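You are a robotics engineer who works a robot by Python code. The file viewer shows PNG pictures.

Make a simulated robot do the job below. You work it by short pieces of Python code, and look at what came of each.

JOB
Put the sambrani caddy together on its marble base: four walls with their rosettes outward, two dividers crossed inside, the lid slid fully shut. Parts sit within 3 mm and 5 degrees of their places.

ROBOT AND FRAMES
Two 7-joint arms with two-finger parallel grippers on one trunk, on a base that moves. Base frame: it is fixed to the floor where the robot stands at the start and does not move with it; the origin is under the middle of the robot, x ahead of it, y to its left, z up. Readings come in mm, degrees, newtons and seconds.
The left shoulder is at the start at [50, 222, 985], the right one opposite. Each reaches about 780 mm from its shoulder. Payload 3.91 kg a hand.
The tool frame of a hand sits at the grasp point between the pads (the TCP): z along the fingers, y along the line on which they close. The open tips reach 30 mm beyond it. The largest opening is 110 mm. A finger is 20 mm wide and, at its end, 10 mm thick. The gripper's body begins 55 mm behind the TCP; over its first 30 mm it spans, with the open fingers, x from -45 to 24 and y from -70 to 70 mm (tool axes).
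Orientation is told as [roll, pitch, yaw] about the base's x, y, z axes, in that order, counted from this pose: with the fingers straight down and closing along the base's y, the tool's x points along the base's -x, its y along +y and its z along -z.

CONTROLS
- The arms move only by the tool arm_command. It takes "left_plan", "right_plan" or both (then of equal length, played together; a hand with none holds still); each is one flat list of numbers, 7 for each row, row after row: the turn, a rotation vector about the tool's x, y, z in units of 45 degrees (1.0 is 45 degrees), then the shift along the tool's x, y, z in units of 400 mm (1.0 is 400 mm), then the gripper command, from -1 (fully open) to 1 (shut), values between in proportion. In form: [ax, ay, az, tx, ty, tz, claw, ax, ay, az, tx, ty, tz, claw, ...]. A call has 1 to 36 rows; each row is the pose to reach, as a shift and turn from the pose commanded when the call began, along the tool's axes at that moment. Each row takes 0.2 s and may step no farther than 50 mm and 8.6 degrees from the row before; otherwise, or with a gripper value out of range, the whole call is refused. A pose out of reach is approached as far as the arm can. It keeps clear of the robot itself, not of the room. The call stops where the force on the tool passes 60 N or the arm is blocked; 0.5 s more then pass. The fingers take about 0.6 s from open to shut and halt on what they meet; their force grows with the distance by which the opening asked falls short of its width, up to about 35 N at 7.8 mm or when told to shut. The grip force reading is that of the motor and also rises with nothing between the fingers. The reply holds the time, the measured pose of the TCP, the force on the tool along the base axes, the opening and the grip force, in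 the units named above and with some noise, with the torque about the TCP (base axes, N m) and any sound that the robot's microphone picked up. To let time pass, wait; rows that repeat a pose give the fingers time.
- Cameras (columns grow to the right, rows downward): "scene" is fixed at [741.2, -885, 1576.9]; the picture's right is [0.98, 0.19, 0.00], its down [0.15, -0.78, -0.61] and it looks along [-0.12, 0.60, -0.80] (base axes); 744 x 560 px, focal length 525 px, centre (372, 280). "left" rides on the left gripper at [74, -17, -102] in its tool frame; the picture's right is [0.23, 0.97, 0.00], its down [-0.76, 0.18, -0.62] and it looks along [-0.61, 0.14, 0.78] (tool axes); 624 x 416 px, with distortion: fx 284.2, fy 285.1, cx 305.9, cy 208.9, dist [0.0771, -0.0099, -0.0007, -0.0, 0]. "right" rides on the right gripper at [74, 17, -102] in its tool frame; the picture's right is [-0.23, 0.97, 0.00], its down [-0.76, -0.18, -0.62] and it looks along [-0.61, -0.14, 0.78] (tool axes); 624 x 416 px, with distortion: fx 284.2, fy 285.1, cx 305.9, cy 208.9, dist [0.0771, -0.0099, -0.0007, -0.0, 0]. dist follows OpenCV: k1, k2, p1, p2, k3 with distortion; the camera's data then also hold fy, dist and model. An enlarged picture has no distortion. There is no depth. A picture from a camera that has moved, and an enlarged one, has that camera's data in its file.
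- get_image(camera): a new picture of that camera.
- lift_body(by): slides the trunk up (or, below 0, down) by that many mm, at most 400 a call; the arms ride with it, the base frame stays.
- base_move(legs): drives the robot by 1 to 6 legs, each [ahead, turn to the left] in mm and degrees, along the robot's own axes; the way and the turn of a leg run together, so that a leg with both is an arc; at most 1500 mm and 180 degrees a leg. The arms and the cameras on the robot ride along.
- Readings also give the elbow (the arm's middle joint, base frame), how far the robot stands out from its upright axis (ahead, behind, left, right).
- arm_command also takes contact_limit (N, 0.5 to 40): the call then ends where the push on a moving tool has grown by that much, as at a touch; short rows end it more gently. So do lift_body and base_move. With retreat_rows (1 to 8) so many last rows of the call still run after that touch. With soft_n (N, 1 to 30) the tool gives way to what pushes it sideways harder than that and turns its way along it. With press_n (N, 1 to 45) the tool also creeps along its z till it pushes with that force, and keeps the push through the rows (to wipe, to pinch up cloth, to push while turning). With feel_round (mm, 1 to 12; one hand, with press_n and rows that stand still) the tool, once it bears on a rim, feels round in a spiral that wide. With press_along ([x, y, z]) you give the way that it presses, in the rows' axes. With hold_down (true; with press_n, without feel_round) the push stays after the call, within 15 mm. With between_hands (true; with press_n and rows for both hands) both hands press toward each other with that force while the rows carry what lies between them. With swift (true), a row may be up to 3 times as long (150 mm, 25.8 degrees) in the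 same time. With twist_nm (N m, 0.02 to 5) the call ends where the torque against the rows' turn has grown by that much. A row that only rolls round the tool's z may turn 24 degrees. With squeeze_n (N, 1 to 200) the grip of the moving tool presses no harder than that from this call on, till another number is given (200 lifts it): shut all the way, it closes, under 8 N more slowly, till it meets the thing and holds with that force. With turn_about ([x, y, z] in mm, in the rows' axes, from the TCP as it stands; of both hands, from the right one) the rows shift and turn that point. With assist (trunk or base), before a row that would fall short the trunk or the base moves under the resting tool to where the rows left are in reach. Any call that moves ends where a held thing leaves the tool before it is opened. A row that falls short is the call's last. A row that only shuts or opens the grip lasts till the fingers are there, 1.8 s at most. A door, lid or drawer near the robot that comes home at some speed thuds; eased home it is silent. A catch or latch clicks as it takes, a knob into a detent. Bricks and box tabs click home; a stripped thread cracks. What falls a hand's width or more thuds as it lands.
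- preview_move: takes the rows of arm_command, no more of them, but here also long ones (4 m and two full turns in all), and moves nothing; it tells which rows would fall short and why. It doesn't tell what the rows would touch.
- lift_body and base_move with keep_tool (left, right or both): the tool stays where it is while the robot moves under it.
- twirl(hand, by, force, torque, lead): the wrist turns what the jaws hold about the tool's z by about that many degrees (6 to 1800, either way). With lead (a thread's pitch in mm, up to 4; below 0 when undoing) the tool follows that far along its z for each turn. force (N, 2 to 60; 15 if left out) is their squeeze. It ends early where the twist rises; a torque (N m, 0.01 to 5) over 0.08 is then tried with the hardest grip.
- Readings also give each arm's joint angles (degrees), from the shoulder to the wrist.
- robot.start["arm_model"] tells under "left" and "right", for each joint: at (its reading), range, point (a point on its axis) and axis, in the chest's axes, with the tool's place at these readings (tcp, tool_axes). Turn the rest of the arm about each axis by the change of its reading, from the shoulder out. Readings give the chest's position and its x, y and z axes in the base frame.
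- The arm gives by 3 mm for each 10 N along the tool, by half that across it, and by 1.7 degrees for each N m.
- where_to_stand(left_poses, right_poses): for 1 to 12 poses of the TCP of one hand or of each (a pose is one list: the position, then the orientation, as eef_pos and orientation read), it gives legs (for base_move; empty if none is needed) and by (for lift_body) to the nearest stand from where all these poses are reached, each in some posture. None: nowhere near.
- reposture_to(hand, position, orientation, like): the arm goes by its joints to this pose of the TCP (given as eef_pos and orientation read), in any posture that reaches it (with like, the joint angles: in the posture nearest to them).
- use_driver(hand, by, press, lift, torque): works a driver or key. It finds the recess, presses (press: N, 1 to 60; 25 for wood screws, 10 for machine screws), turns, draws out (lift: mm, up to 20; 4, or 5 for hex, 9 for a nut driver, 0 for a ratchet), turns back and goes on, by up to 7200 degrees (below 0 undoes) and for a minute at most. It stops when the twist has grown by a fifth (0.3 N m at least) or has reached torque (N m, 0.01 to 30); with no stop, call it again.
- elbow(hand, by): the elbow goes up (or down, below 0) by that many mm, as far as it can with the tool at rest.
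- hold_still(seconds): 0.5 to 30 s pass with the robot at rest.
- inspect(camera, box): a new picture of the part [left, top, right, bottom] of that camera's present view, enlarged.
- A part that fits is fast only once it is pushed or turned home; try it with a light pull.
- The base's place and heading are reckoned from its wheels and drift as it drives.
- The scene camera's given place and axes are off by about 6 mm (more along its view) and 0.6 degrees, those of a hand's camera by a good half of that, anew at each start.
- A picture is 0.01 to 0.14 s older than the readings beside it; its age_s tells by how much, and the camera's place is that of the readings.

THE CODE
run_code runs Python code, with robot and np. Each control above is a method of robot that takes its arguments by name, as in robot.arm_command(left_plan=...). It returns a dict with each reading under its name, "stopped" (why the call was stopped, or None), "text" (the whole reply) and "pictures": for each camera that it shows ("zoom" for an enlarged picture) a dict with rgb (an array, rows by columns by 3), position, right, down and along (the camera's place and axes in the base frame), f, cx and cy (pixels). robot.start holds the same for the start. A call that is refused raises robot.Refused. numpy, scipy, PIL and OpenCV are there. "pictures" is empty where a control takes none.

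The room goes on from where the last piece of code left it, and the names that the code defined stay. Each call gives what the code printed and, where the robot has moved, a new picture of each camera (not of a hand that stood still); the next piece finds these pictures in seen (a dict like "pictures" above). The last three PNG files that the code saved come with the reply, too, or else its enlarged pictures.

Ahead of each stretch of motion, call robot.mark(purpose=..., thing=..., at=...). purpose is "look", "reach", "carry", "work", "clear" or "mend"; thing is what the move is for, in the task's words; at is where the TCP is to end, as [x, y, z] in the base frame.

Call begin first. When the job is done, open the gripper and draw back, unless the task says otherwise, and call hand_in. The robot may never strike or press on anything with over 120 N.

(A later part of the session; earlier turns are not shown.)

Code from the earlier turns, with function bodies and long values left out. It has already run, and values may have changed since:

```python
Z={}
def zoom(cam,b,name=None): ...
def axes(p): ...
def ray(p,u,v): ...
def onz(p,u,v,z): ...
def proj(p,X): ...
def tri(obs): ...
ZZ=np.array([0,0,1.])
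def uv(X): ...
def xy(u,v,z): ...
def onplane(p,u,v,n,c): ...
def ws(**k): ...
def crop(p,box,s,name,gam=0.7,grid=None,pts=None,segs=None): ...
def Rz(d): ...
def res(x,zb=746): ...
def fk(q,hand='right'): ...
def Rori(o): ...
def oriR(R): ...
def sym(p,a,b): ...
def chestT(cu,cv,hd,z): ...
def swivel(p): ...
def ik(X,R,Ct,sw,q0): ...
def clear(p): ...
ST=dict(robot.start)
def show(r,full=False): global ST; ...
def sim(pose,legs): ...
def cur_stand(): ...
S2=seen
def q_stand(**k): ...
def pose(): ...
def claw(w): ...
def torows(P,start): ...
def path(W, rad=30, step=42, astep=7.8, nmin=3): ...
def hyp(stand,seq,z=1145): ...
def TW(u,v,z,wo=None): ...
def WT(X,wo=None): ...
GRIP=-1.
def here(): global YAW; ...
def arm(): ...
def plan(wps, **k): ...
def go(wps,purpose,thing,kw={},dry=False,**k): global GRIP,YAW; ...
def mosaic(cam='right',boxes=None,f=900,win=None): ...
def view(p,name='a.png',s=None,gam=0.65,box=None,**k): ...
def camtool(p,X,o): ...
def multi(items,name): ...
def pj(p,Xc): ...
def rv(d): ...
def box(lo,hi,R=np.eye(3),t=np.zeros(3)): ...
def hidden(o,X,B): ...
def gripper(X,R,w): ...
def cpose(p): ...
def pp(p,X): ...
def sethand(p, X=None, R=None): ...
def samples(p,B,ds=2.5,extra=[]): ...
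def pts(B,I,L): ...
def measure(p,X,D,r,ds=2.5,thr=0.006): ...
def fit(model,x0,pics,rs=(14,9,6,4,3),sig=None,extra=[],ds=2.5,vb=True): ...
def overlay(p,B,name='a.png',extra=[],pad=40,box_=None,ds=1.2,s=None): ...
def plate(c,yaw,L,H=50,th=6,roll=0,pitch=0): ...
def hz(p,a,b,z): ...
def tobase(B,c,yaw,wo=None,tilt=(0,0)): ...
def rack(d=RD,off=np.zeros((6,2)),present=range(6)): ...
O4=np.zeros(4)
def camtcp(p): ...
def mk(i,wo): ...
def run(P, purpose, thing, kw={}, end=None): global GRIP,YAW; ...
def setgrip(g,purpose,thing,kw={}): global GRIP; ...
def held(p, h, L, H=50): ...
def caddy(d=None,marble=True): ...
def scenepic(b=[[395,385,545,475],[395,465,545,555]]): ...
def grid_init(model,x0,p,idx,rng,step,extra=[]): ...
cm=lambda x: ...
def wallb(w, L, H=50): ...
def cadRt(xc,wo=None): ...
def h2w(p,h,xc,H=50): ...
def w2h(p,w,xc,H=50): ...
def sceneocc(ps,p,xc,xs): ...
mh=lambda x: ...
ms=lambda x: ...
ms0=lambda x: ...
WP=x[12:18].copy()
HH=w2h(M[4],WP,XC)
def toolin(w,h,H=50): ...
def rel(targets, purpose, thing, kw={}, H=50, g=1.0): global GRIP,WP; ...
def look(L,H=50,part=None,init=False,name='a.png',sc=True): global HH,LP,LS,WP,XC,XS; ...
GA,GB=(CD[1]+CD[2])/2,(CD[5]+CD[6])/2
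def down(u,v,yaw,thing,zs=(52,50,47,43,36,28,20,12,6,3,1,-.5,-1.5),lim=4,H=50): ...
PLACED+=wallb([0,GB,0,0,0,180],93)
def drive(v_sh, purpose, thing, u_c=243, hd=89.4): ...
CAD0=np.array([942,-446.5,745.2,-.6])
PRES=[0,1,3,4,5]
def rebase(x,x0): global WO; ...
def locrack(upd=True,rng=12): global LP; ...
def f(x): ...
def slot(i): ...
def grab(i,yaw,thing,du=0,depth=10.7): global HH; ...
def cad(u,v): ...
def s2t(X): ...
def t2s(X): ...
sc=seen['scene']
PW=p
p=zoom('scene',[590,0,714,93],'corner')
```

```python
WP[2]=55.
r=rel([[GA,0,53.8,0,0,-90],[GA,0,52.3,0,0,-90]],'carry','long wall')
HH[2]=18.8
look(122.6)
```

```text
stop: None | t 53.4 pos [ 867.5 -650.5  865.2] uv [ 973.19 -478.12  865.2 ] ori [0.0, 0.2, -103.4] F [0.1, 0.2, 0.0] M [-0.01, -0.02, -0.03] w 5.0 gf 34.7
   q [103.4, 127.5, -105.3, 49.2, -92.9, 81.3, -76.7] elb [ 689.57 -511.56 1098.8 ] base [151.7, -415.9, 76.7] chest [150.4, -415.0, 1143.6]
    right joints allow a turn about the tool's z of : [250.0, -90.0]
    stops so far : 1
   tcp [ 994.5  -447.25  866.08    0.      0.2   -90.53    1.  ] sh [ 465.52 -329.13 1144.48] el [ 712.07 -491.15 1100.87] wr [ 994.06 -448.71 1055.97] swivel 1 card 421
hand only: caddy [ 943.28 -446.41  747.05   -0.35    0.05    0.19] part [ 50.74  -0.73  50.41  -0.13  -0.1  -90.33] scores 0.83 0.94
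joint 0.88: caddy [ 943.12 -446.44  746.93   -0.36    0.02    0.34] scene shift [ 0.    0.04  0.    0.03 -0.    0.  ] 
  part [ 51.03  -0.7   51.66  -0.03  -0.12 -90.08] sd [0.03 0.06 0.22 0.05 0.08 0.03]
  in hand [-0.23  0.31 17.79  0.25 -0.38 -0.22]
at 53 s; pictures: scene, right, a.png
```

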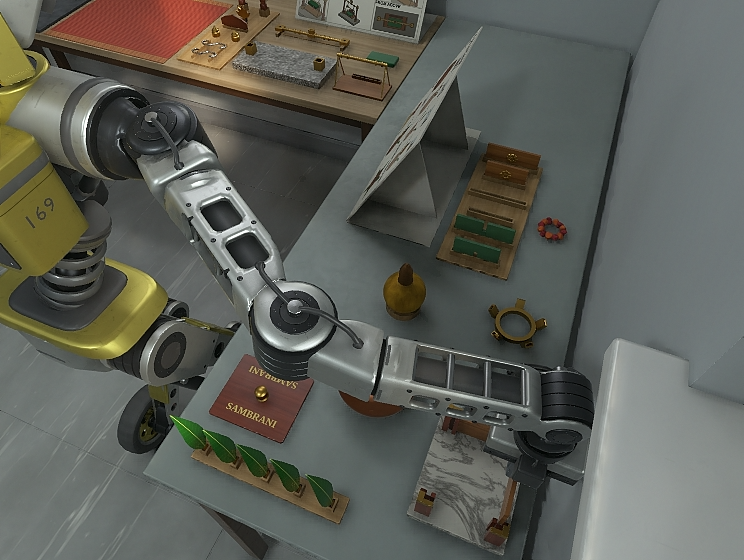

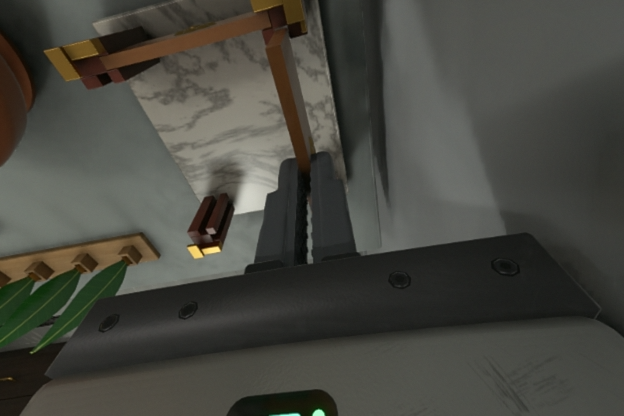

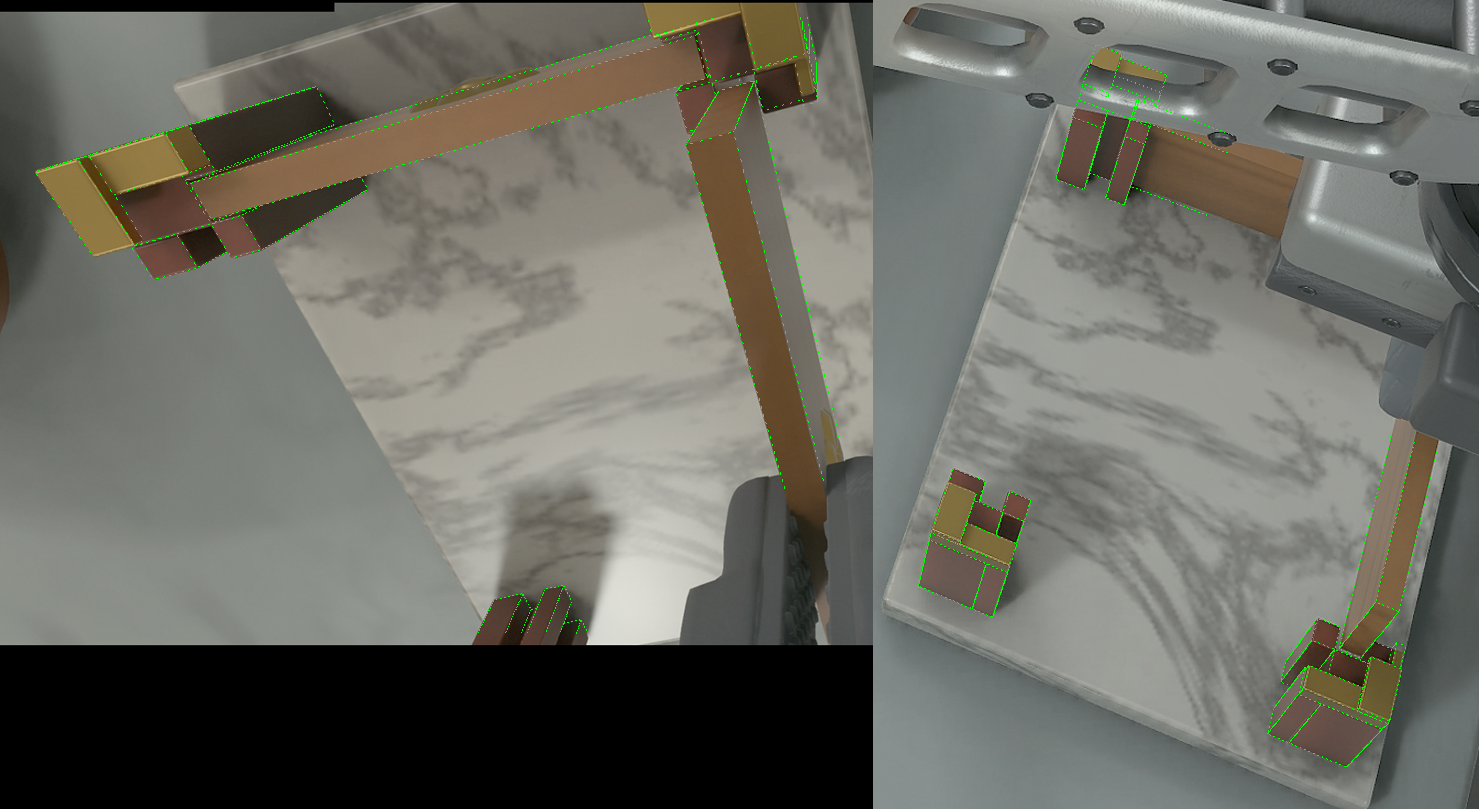

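```python
r=robot.hold_still(seconds=0.5);show(r)
HH[2]=18.8
look(122.4)
view(LP,'b.png',box=(900,0,1120,160))
```

```text
stop: None | t 53.9 pos [ 867.5 -650.3  865.2] uv [ 973.16 -477.93  865.2 ] ori [0.0, 0.3, -103.4] F [0.6, 0.2, -0.1] M [-0.03, -0.03, 0.01] w 5.0 gf 35.2
   q [103.4, 127.5, -105.3, 49.3, -93.0, 81.3, -76.7] elb [ 689.57 -511.56 1098.8 ] base [151.7, -415.9, 76.7] chest [150.4, -415.0, 1143.6]
    left_mean force : [0.16, 0.07, -0.11]
    right_mean force : [-0.25, -0.18, -0.55]
    stops so far : 1
hand only: caddy [ 943.44 -446.46  747.23   -0.35    0.05    0.08] part [ 50.65  -0.36  50.12  -0.23  -0.06 -90.3 ] scores 0.84 0.97
joint 0.88: caddy [ 943.14 -446.5   747.     -0.36    0.02    0.32] scene shift [ 0.01  0.04  0.    0.02 -0.    0.  ] 
  part [ 50.98  -0.34  51.35  -0.02  -0.06 -90.05] sd [0.03 0.06 0.22 0.05 0.08 0.03]
  in hand [-0.17  0.29 18.02  0.23 -0.35 -0.23]
at 54 s; pictures: scene, a.png, b.png
```

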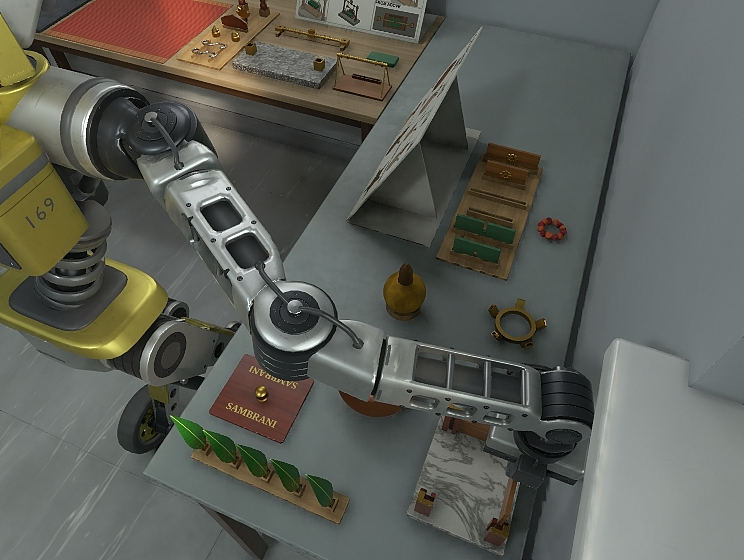

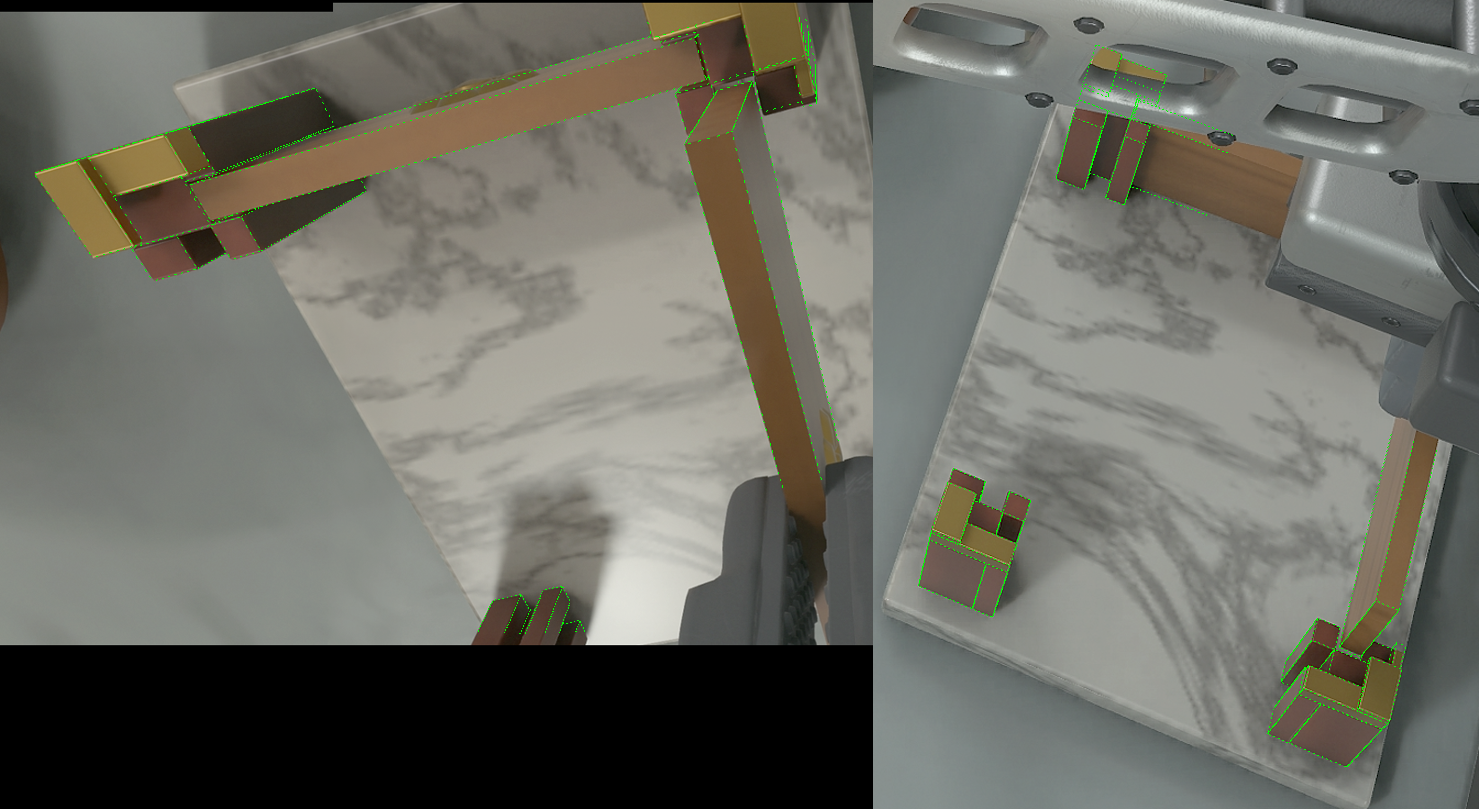

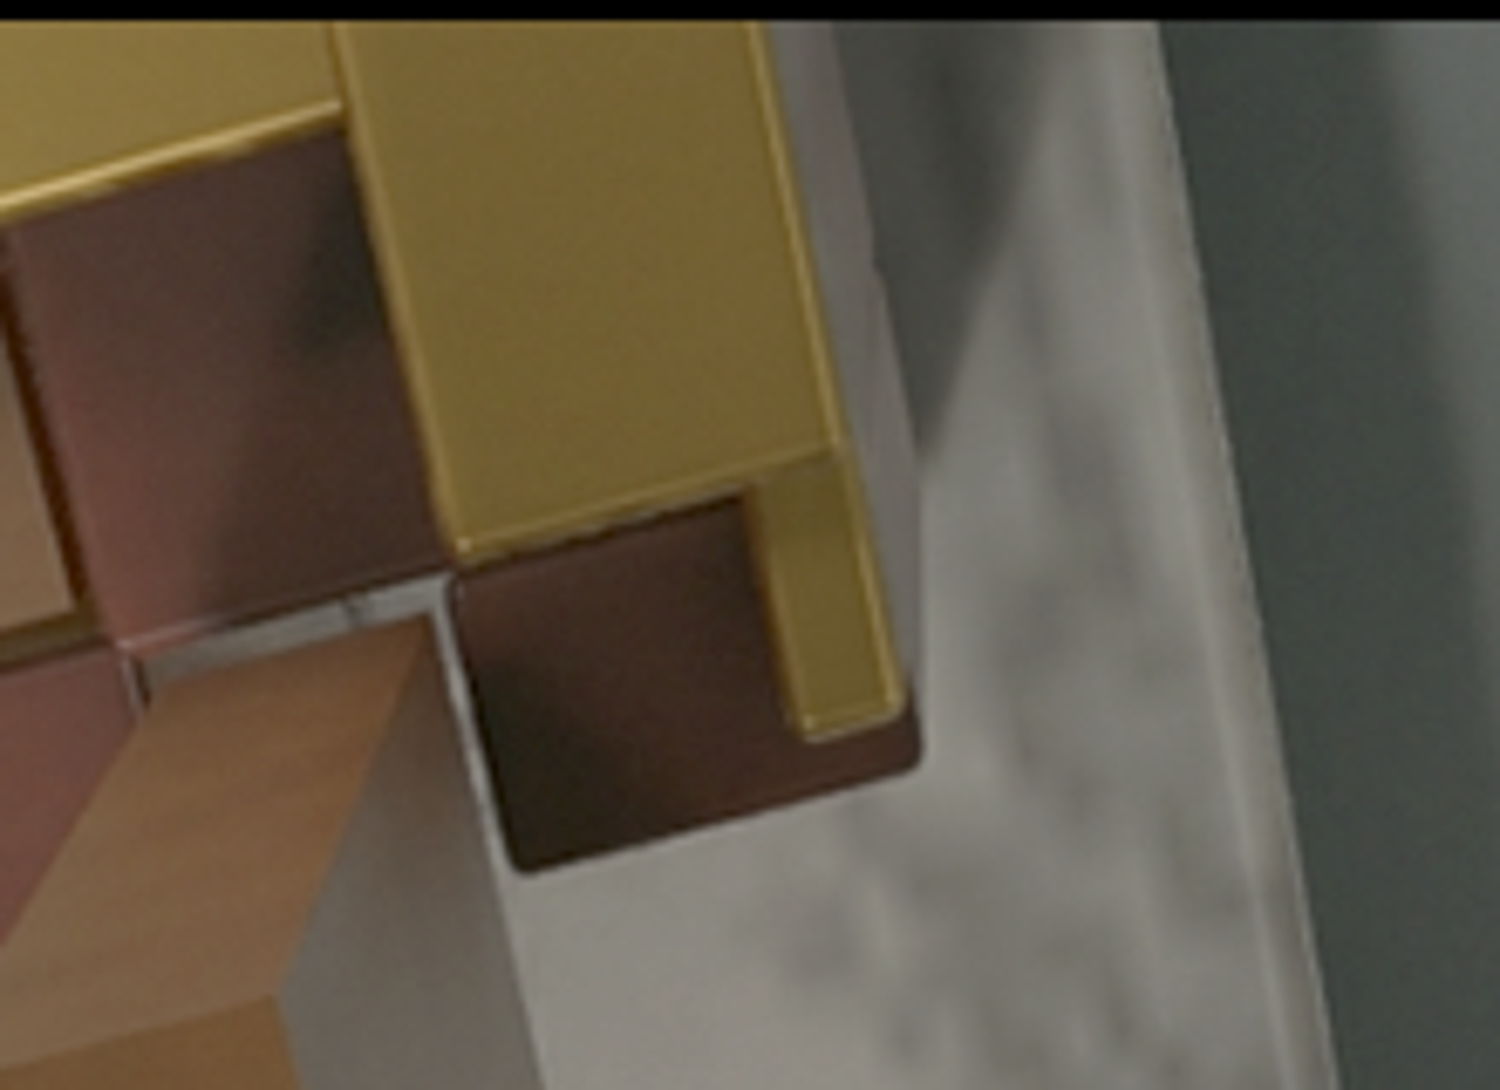

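```python
WP[:3]=[50.85,-.2,50.8]
r=down(GA,0,-90,'long wall',zs=(50.2,49,47,43,36,28,20,12,6,3,1,-.5,-1.5))
HH[2]=18.8
look(122.4)
```

```text
stop: stopped in row 13 (right hand): the force on the tool changed by as much as was asked; the commanded pose now lies on the row's line, as far along as the tool got | t 57.4 pos [ 867.2 -650.8  815.1] uv [ 972.95 -478.47  815.1 ] ori [-0.1, 0.3, -103.2] F [0.2, 0.5, 0.3] M [-0.08, 0.02, -0.02] w 5.0 gf 35.0
   q [111.6, 126.0, -115.3, 43.2, -92.9, 75.9, -79.8] elb [ 690.32 -494.53 1073.6 ] base [151.7, -415.9, 76.7] chest [150.3, -414.9, 1143.6]
    right joints allow a turn about the tool's z of : [250.0, -90.0]
    stops so far : 1
    stopped in row 13 (right hand) : the force on the tool changed by as much as was asked; the commanded pose now lies on the row's line, as far along as the tool got
   tcp [ 994.27 -447.61  815.98   -0.1     0.3   -90.33    1.  ] sh [ 465.41 -329.08 1144.5 ] el [ 715.61 -476.92 1077.53] wr [ 993.81 -448.51 1005.82] swivel 2 card 418
part bottom about 0.6999999999999318
hand only: caddy [ 944.   -446.7   747.24   -0.42   -0.07   -0.28] part [ 50.03  -0.94  -0.3   -0.54  -0.21 -90.02] scores 0.83 0.91
joint 0.81: caddy [ 943.96 -446.71  747.19   -0.44   -0.09   -0.23] scene shift [ 0.01  0.06  0.    0.02 -0.    0.  ] 
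  part [ 50.23  -1.29   0.81  -0.53  -0.71 -89.88] sd [0.05 0.31 0.3  0.06 0.31 0.05]
  in hand [-0.16  0.2  17.79  0.18 -1.08 -0.11]
at 57 s; pictures: scene, right, a.png
```

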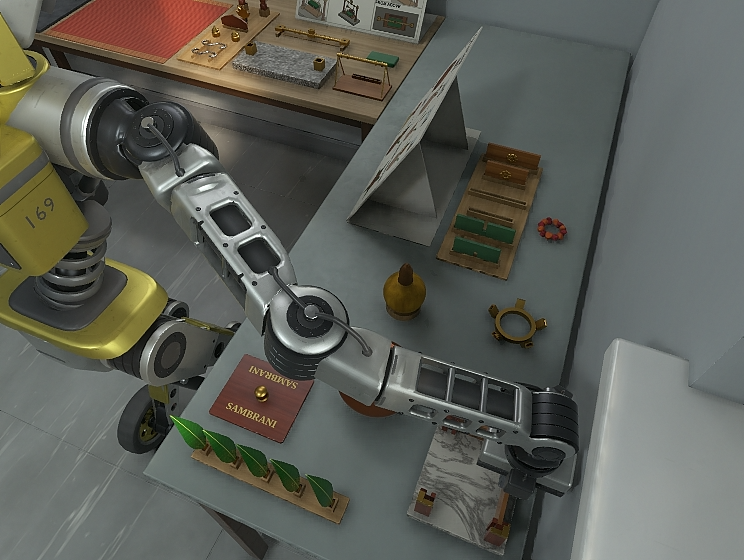

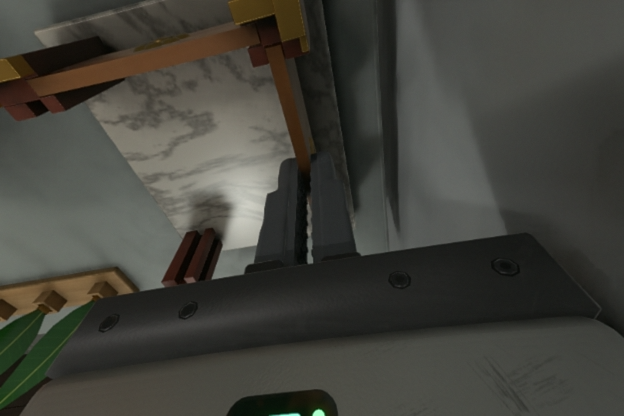

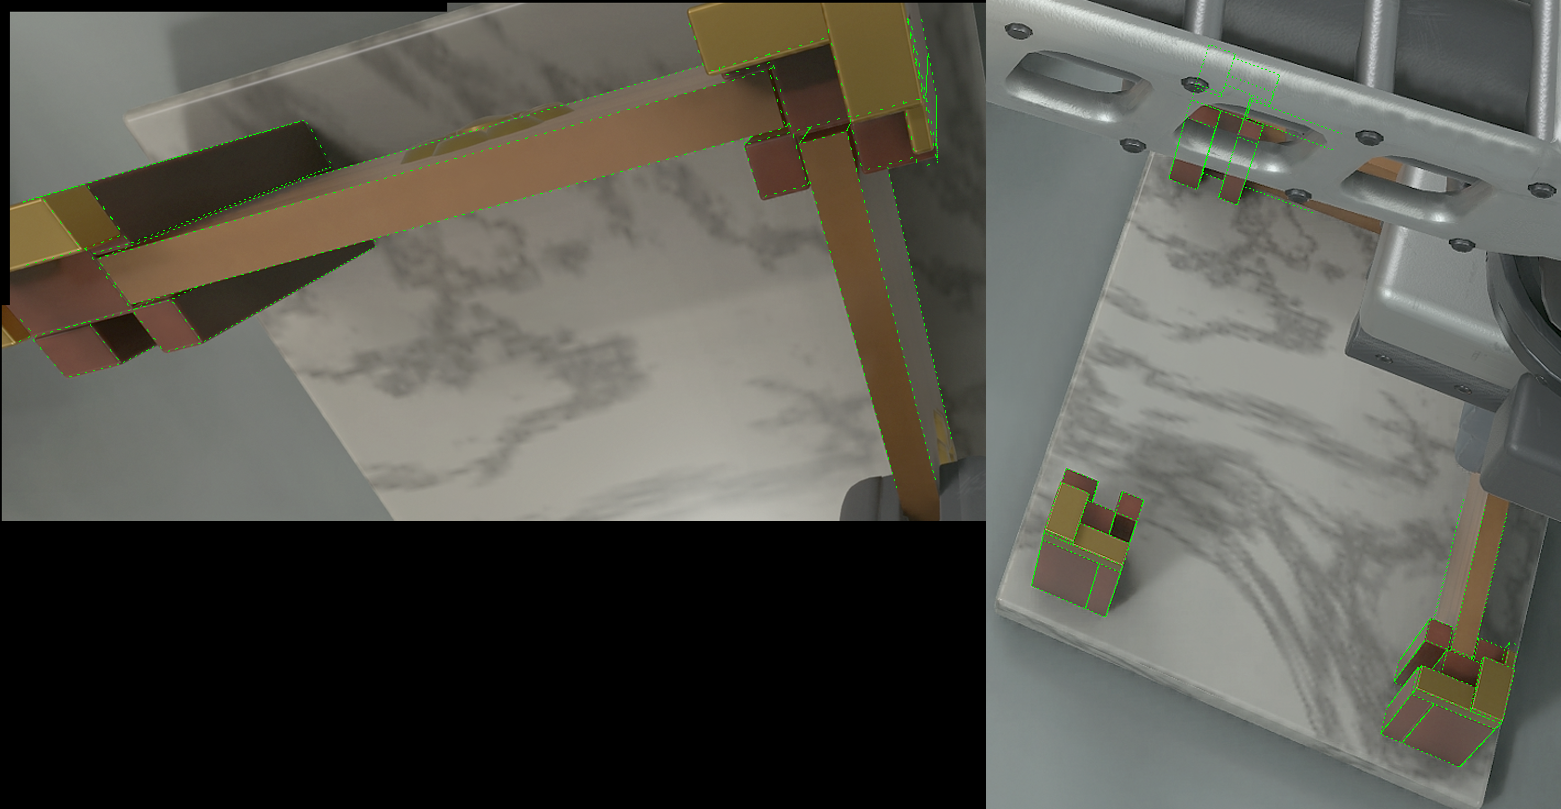

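```python
PLACED+=wallb([GA,0,0,0,0,-90],122.4)
r=setgrip(claw(24),'clear','long wall')
c=here();D=196;t=slot(4)
r=go([(c[0]-1,c[1],872,c[5],claw(24)),(940,-360,880,-100,claw(30)),(880,-150,880,-160,claw(36)),(t[0]-1.5,t[1]-D,860,-180.8,claw(36))],'reach','short wall',rad=[20,50,100])
view(scenepic(),'b.png',s=.9)
if r and not r['stopped'] and WT(ST['right_elbow'])[2]>1125:
    r=drive(WT(ST['chest position'])[1]+50+D,'reach','short wall');x=locrack()
```

```text
stop: None | t 58.0 pos [ 867.2 -650.9  815. ] uv [ 972.97 -478.57  815.  ] ori [-0.1, 0.3, -103.2] F [-0.1, -0.5, 0.3] M [-0.01, 0.03, 0.04] w 23.8 gf 0.2
   q [111.5, 126.0, -115.3, 43.2, -92.9, 75.9, -79.8] elb [ 689.2  -496.67 1074.4 ] base [151.7, -415.9, 76.7] chest [150.3, -415.0, 1143.6]
    left_mean force : [-0.01, 0.15, 0.14]
    right_mean force : [0.18, 0.09, 0.41]
    right joints allow a turn about the tool's z of : [250.0, -90.0]
    stops so far : 1
stop: None | t 62.8 pos [ 820.9 -143.5  858.5] uv [833.27  11.41 858.5 ] ori [-0.1, 0.2, 166.6] F [-0.2, 0.4, 0.1] M [-0.02, 0.0, 0.03] w 35.8 gf 0.0
   q [97.4, 71.1, -123.2, 59.1, -73.8, 69.0, 74.5] elb [ 728.55 -240.11 1147.4 ] base [151.7, -415.9, 76.7] chest [149.1, -415.2, 1141.7]
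    right joints allow a turn about the tool's z of : [100.0, -240.0]
    stops so far : 1
   tcp [ 836.11   36.62  859.38   -0.1     0.2  -180.53    0.35] sh [ 464.29 -329.62 1142.58] el [ 741.26 -219.08 1146.14] wr [ 835.28   35.85 1048.64] swivel 24 card 145
from [ 241.73 -377.93 1142.58] 89.57372495884778 leg 196.0 0 ends [ 243.19 -181.93   89.57]
stop: None | t 64.2 pos [868.7  51.7 857.1] uv [844.   212.09 857.1 ] ori [0.1, 0.1, 166.3] F [-0.4, 0.5, -0.6] M [-0.02, -0.04, -0.02] w 35.8 gf 0.1
   q [97.4, 71.0, -123.2, 59.1, -73.8, 69.1, 74.5] elb [ 740.82  -40.05 1148.4 ] base [198.2, -228.0, 76.6] chest [198.2, -219.1, 1142.4]
    stops so far : 1
   tcp [ 839.21  237.57  857.98    0.1     0.1  -180.83    0.35] sh [ 468.49 -127.62 1143.16] el [ 745.33  -16.74 1146.49] wr [ 839.06  238.08 1048.38] swivel 24 card 147
fit [838.55 107.11 787.79  -0.99  -0.12  -0.11] n 1529 inl 0.83 rms 0.47
WO [-11.61 -28.02  -2.37  -0.99]
   tcp [ 837.42  239.96  858.09    0.1     0.1  -180.63    0.35] sh [ 467.94 -126.48 1143.26] el [ 744.39  -14.66 1146.6 ] wr [ 837.26  240.47 1048.48] swivel 24 card 146
at 64 s; pictures: scene, right, left, b.png, a.png
```

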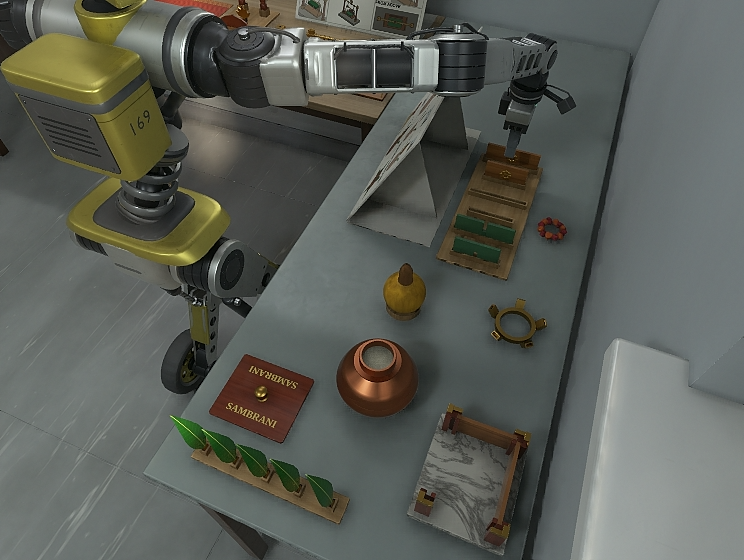

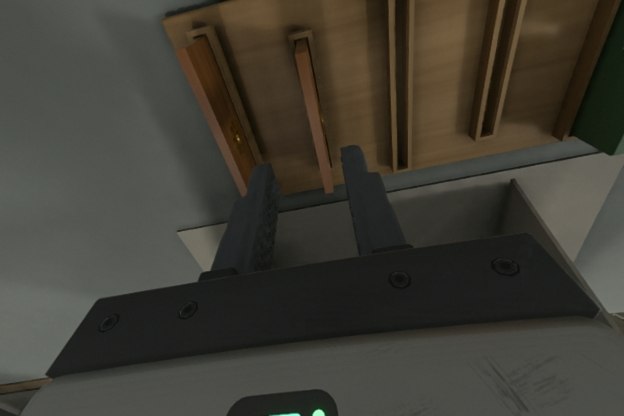

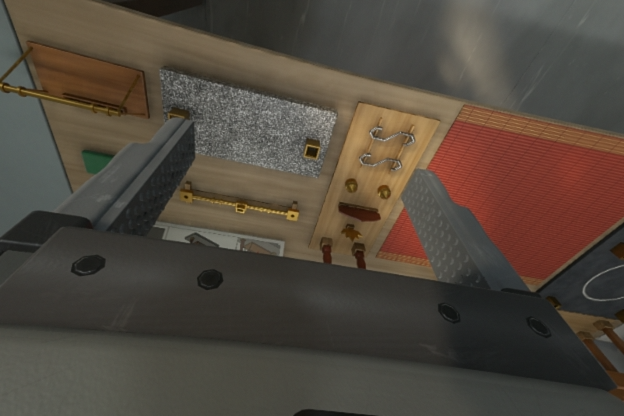

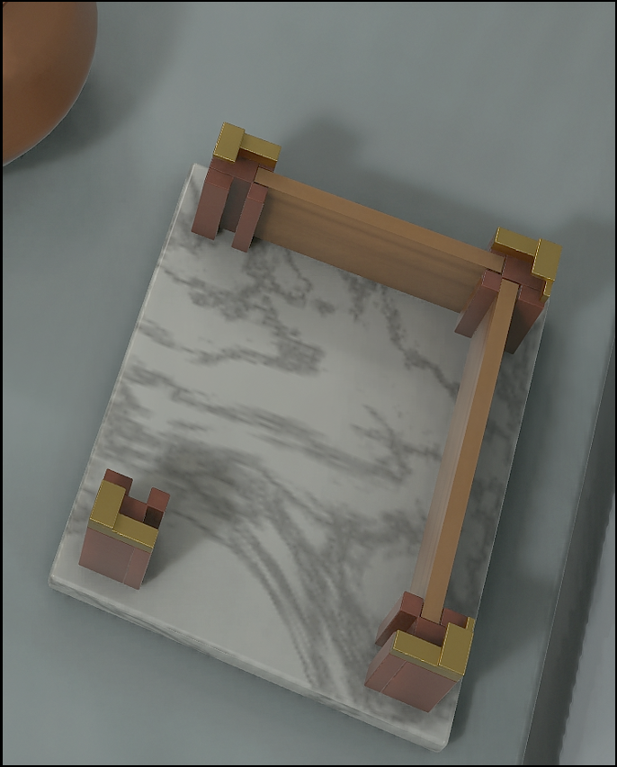

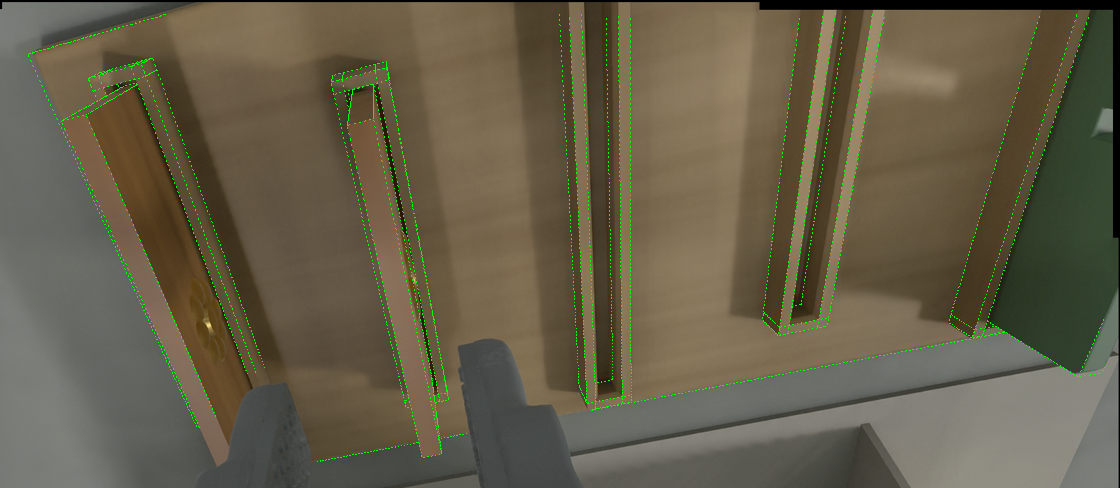

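```python
ok=grab(4,-180,'short wall')
if ok and 4<ST['right_gripper_width']<5.6:
    PRES.remove(4)
    c=here();t=cad(0,-GB);D=215
    r=go([(c[0],c[1],886,c[5],1),(890,0,888,-180.6,1),(t[0]-2,t[1]+D,886,-180.5,1)],'carry','short wall',rad=[22,120])
```

```text
stop: None | t 65.5 pos [867.4  43.6 808. ] uv [844.22 203.89 808.  ] ori [-0.1, 0.0, 166.5] F [0.5, -0.1, 0.2] M [0.0, 0.0, 0.01] w 23.7 gf 0.0
   q [88.2, 68.6, -122.7, 55.4, -69.3, 61.7, 71.9] elb [ 733.51  -32.07 1127.1 ] base [198.2, -228.0, 76.6] chest [197.7, -221.9, 1142.1]
    right joints allow a turn about the tool's z of : [100.0, -240.0]
    stops so far : 1
   tcp [ 837.98  231.78  808.99   -0.1     0.   -180.43    0.6 ] sh [ 468.1  -129.34 1143.09] el [ 739.63   -6.86 1128.36] wr [839.19 231.22 998.95] swivel 31 card 125
fit [836.12 109.9  788.25  -0.69  -0.08  -0.08] n 1306 inl 0.83 rms 0.52
   tcp [ 837.98  231.78  808.99   -0.1     0.   -180.43    0.6 ] sh [ 468.1  -129.34 1143.09] el [ 739.63   -6.86 1128.36] wr [839.19 231.22 998.95] swivel 31 card 125
part top in tool [-0.38 -2.06 20.75]
NOT CLOSED
at 65 s; pictures: scene, right, a.png
```

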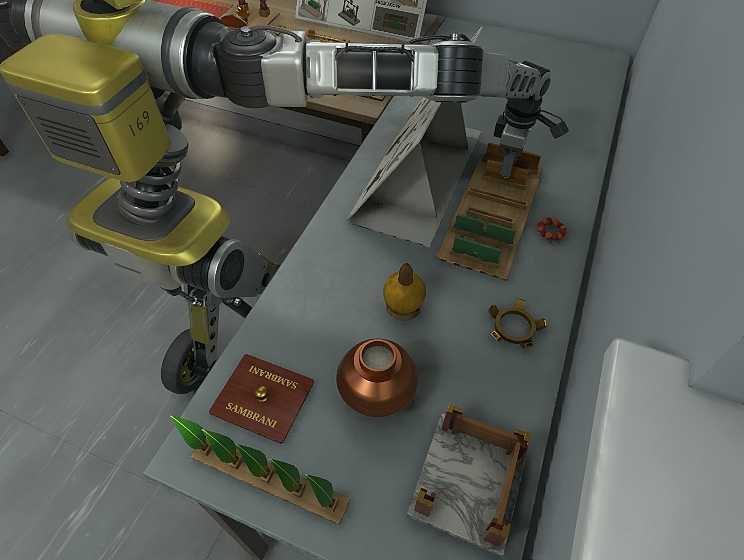

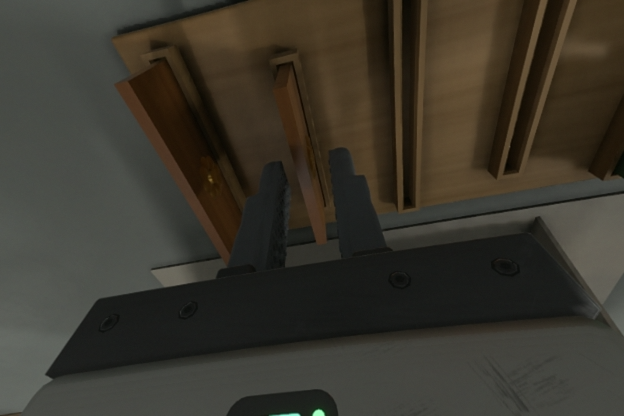

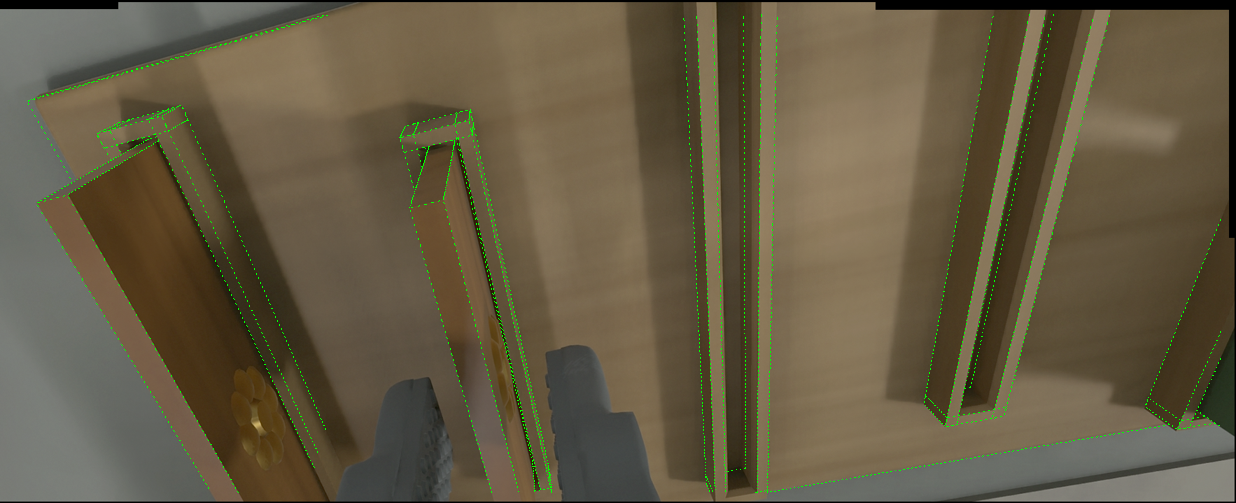

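```python
def centre_close(h,thing,depth=10.7):
    global GRIP,HH
    d=np.array([0,h[1],h[2]-30+depth]);X,R=pose()
    robot.mark(purpose='reach',thing=thing,at=[float(a) for a in X+R@d])
    rows=[]
    for g in (claw(16),claw(12),1): rows+=[0,0,0]+list(d/400)+[g]
    r=robot.arm_command(right_plan=[float(a) for a in rows]);GRIP=1;HH=np.array([h[0],0,30-depth,0,0,0]);show(r);return r
r=centre_close([-.38,-2.06,20.75],'short wall')
if 4<ST['right_gripper_width']<5.6 and ST['right_grip_force']>30:
    PRES.remove(4)
    c=here();t=cad(0,-GB);D=215
    r=go([(c[0],c[1],886,c[5],1),(890,0,888,-180.6,1),(t[0]-2,t[1]+D,886,-180.5,1)],'carry','short wall',rad=[22,120])
```

```text
stop: None | t 66.4 pos [868.4  45.7 807.6] uv [844.82 206.14 807.6 ] ori [-0.1, 0.0, 166.5] F [0.2, 0.1, 0.1] M [0.0, 0.01, -0.03] w 4.8 gf 34.9
   q [87.7, 68.0, -122.6, 54.4, -68.8, 61.8, 71.4] elb [ 732.4  -27.8 1125.7] base [198.2, -228.0, 76.6] chest [197.7, -221.9, 1142.1]
    left_mean force : [0.24, -0.06, -0.29]
    right_mean force : [0.16, -0.1, 0.34]
    right joints allow a turn about the tool's z of : [100.0, -240.0]
    stops so far : 1
stop: None | t 70.4 pos [ 845.3 -493.5  883.6] uv [ 922.23 -327.98  883.6 ] ori [-0.1, 0.0, 166.5] F [-0.3, 1.2, 0.1] M [0.02, -0.01, -0.02] w 4.8 gf 35.1
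   q [100.0, 144.1, -98.1, 69.3, -96.7, 85.0, 16.1] elb [ 638.73 -373.91 1100.6 ] base [198.2, -228.0, 76.6] chest [196.6, -221.9, 1142.8]
    right joints allow a turn about the tool's z of : [160.0, -180.0]
    stops so far : 1
   tcp [ 937.9  -296.41  884.59   -0.1     0.   -180.43    1.  ] sh [ 467.01 -129.57 1143.79] el [ 656.43 -355.94 1101.13] wr [ 937.77 -297.11 1074.26] swivel -3 card 289
at 70 s; pictures: scene, right
```

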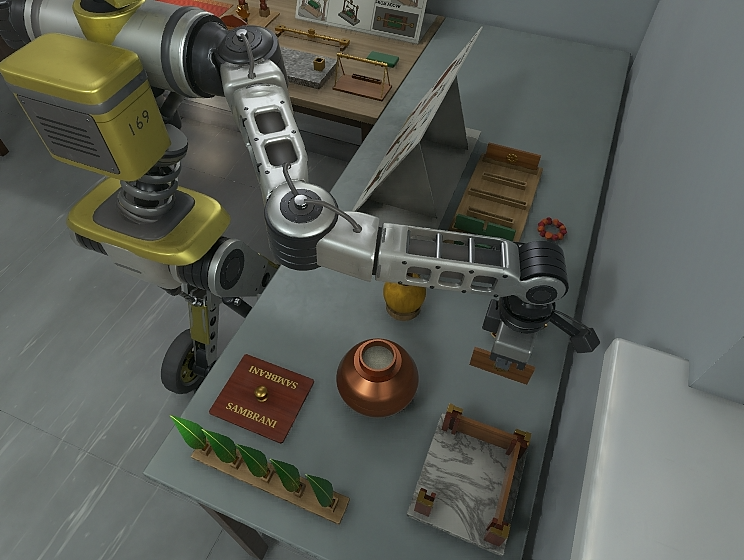

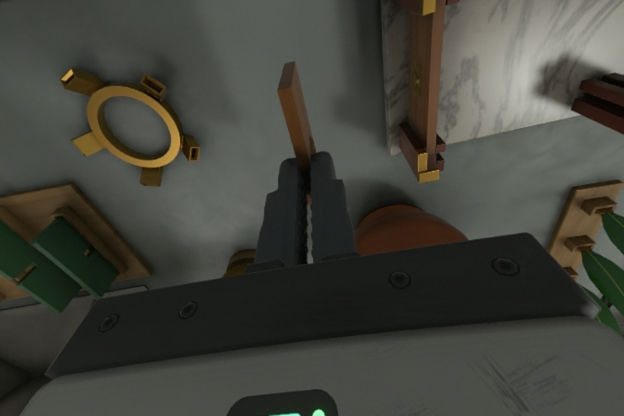

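```python
def settle(t=.6):
    r=robot.hold_still(seconds=t);ST.update(r);print('mean F',r['right_mean force'])
r=drive(WT(ST['chest position'])[1]+50-D,'carry','short wall');settle()
XC=np.r_[CAD0,0,0];look(92.7,init=True)
```

```text
from [ 244.59 -178.52 1143.79] 89.6682080079148 leg -214.99999999999997 0 ends [ 243.34 -393.52   89.67]
stop: None | t 72.3 pos [ 795.7 -704.7  883.4] uv [ 912.7  -544.71  883.4 ] ori [-0.1, 0.0, 166.4] F [-0.4, -0.2, -1.0] M [0.02, -0.04, 0.01] w 4.8 gf 35.1
   q [100.0, 144.1, -98.1, 69.3, -96.7, 85.0, 16.2] elb [ 631.81 -594.74 1100.7 ] base [145.0, -434.0, 76.7] chest [146.9, -432.1, 1143.9]
    stops so far : 1
   tcp [ 937.34 -513.35  884.39   -0.1     0.   -180.53    1.  ] sh [ 466.2  -345.81 1144.88] el [ 655.37 -572.4  1102.14] wr [ 936.79 -513.86 1075.26] swivel -3 card 435
mean F [-0.08, 0.07, -0.13]
hand only: caddy [ 944.08 -445.09  745.56   -0.35    0.8     0.06] part [ -7.23 -68.44  70.99   0.61  -0.29 179.86] scores 0.69 1.00
joint 0.82: caddy [ 944.13 -445.6   746.15   -0.35    0.33    0.06] scene shift [-0.    0.05  0.   -0.01 -0.    0.  ] 
  part [ -7.18 -68.58  70.57   0.1   -0.37 179.88] sd [0.12 0.08 0.59 0.07 0.11 0.08]
  in hand [-0.39  0.13 18.56  0.03 -0.51 -0.08]
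at 73 s; pictures: scene, right, left, a.png
```

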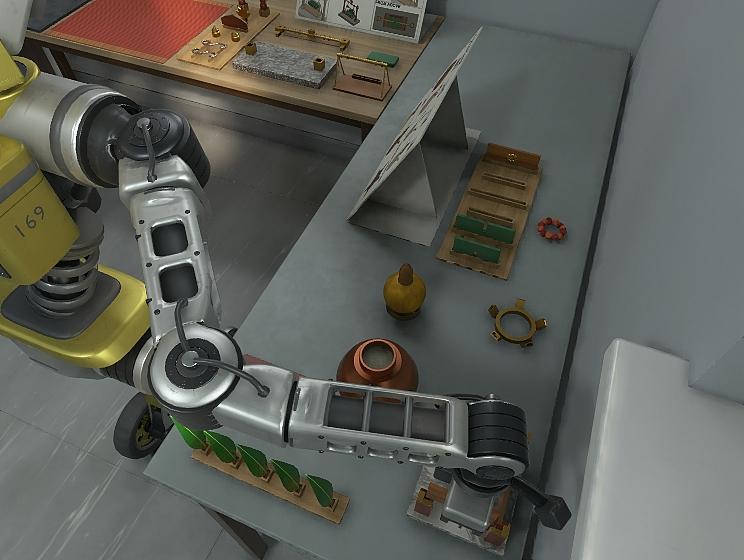

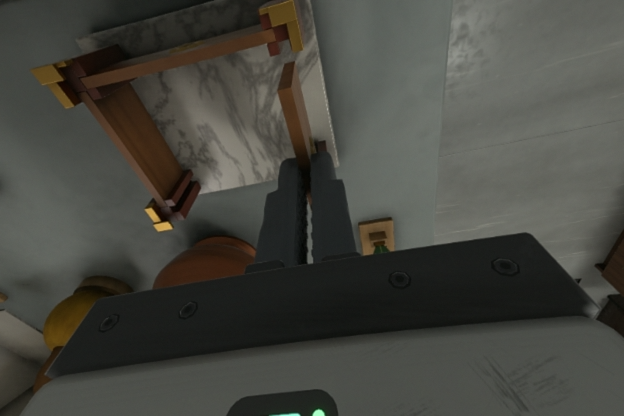

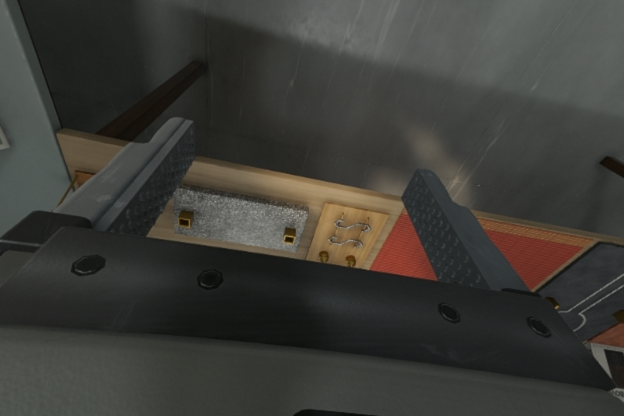

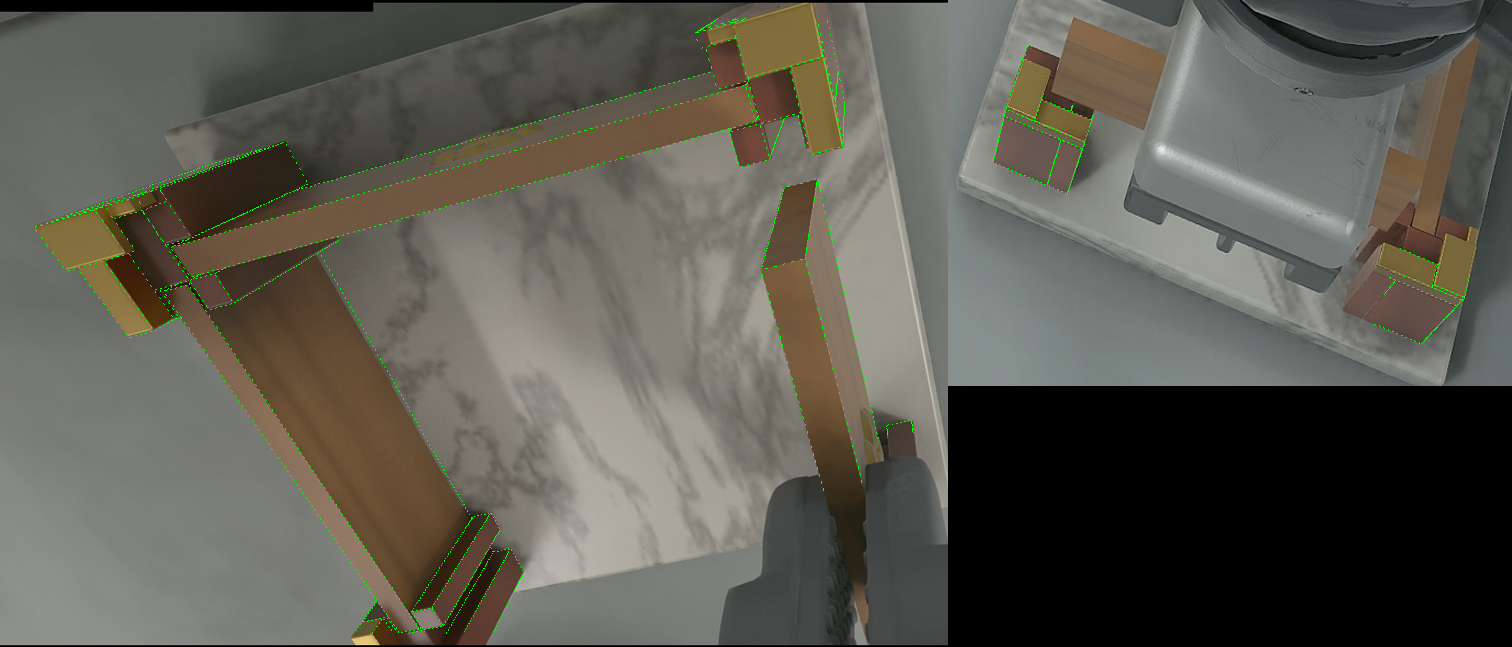

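```python
def sceneocc(ps,p,xc,xs):
    Rc,tc=cadRt(xc);Rs,ts=cadRt(xs,O4);R=Rs@Rc.T@p['Rt'];X=Rs@Rc.T@(p['Xt']-tc)+ts
    ps['occ']=gripper(X,R,p['w'])[1:]+[box([-26,-59,-105],[26,59,-52],R,X),box([-48,-20,-115],[-20,20,-70],R,X),box([-35,-30,-235],[35,30,-100],R,X),box([0,-10,-150],[105,50,-85],R,X)]
    e=Rs@Rc.T@(np.array(ST['right_elbow'])-tc)+ts;w=X+R@[0,0,-190];a=(e-w)/np.linalg.norm(e-w);b=np.cross(ZZ,a);b/=np.linalg.norm(b)
    ps['occ'].append(box([0,-40,-38],[300,40,38],np.array([a,b,np.cross(a,b)]).T,w))
r=rel([[-4.5,-67.4,68.5,0,0,180],[-1,-66,64.5,0,0,180],[0,-GB,60,0,0,180],[0,-GB,56,0,0,180],[0,-GB,54,0,0,180],[0,-GB,53.5,0,0,180]],'carry','short wall')
HH[2]=19;look(92.7)
```

```text
stop: None | t 75.0 pos [ 802.5 -703.7  867.8] uv [ 919.2  -542.47  867.8 ] ori [-0.2, 0.4, 166.4] F [0.2, -0.4, -0.5] M [0.02, -0.01, -0.01] w 4.8 gf 34.8
   q [101.9, 142.8, -100.6, 67.0, -97.3, 82.7, 15.7] elb [ 632.05 -588.99 1094.6 ] base [148.0, -435.1, 76.5] chest [146.8, -432.5, 1143.9]
    right joints allow a turn about the tool's z of : [160.0, -180.0]
    stops so far : 1
   tcp [ 943.73 -510.84  868.79   -0.2     0.4  -180.53    1.  ] sh [ 466.19 -346.22 1144.89] el [ 660.44 -566.93 1094.82] wr [ 941.41 -511.35 1058.57] swivel -2 card 436
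hand only: caddy [ 944.01 -444.1   745.07   -0.46    1.48    0.04] part [  -0.02  -64.92   56.41    1.09    0.1  -179.95] scores 0.68 0.99
joint 0.74: caddy [ 944.   -444.    744.93   -0.43    1.59    0.06] scene shift [-0.05  0.06 -0.    0.01 -0.   -0.  ] 
  part [  -0.45  -64.8    54.75    1.3     0.24 -179.95] sd [0.07 0.05 0.31 0.06 0.1  0.07]
  in hand [-0.98 -0.17 20.92 -0.05 -0.33 -0.09]
at 75 s; pictures: scene, right, a.png
```

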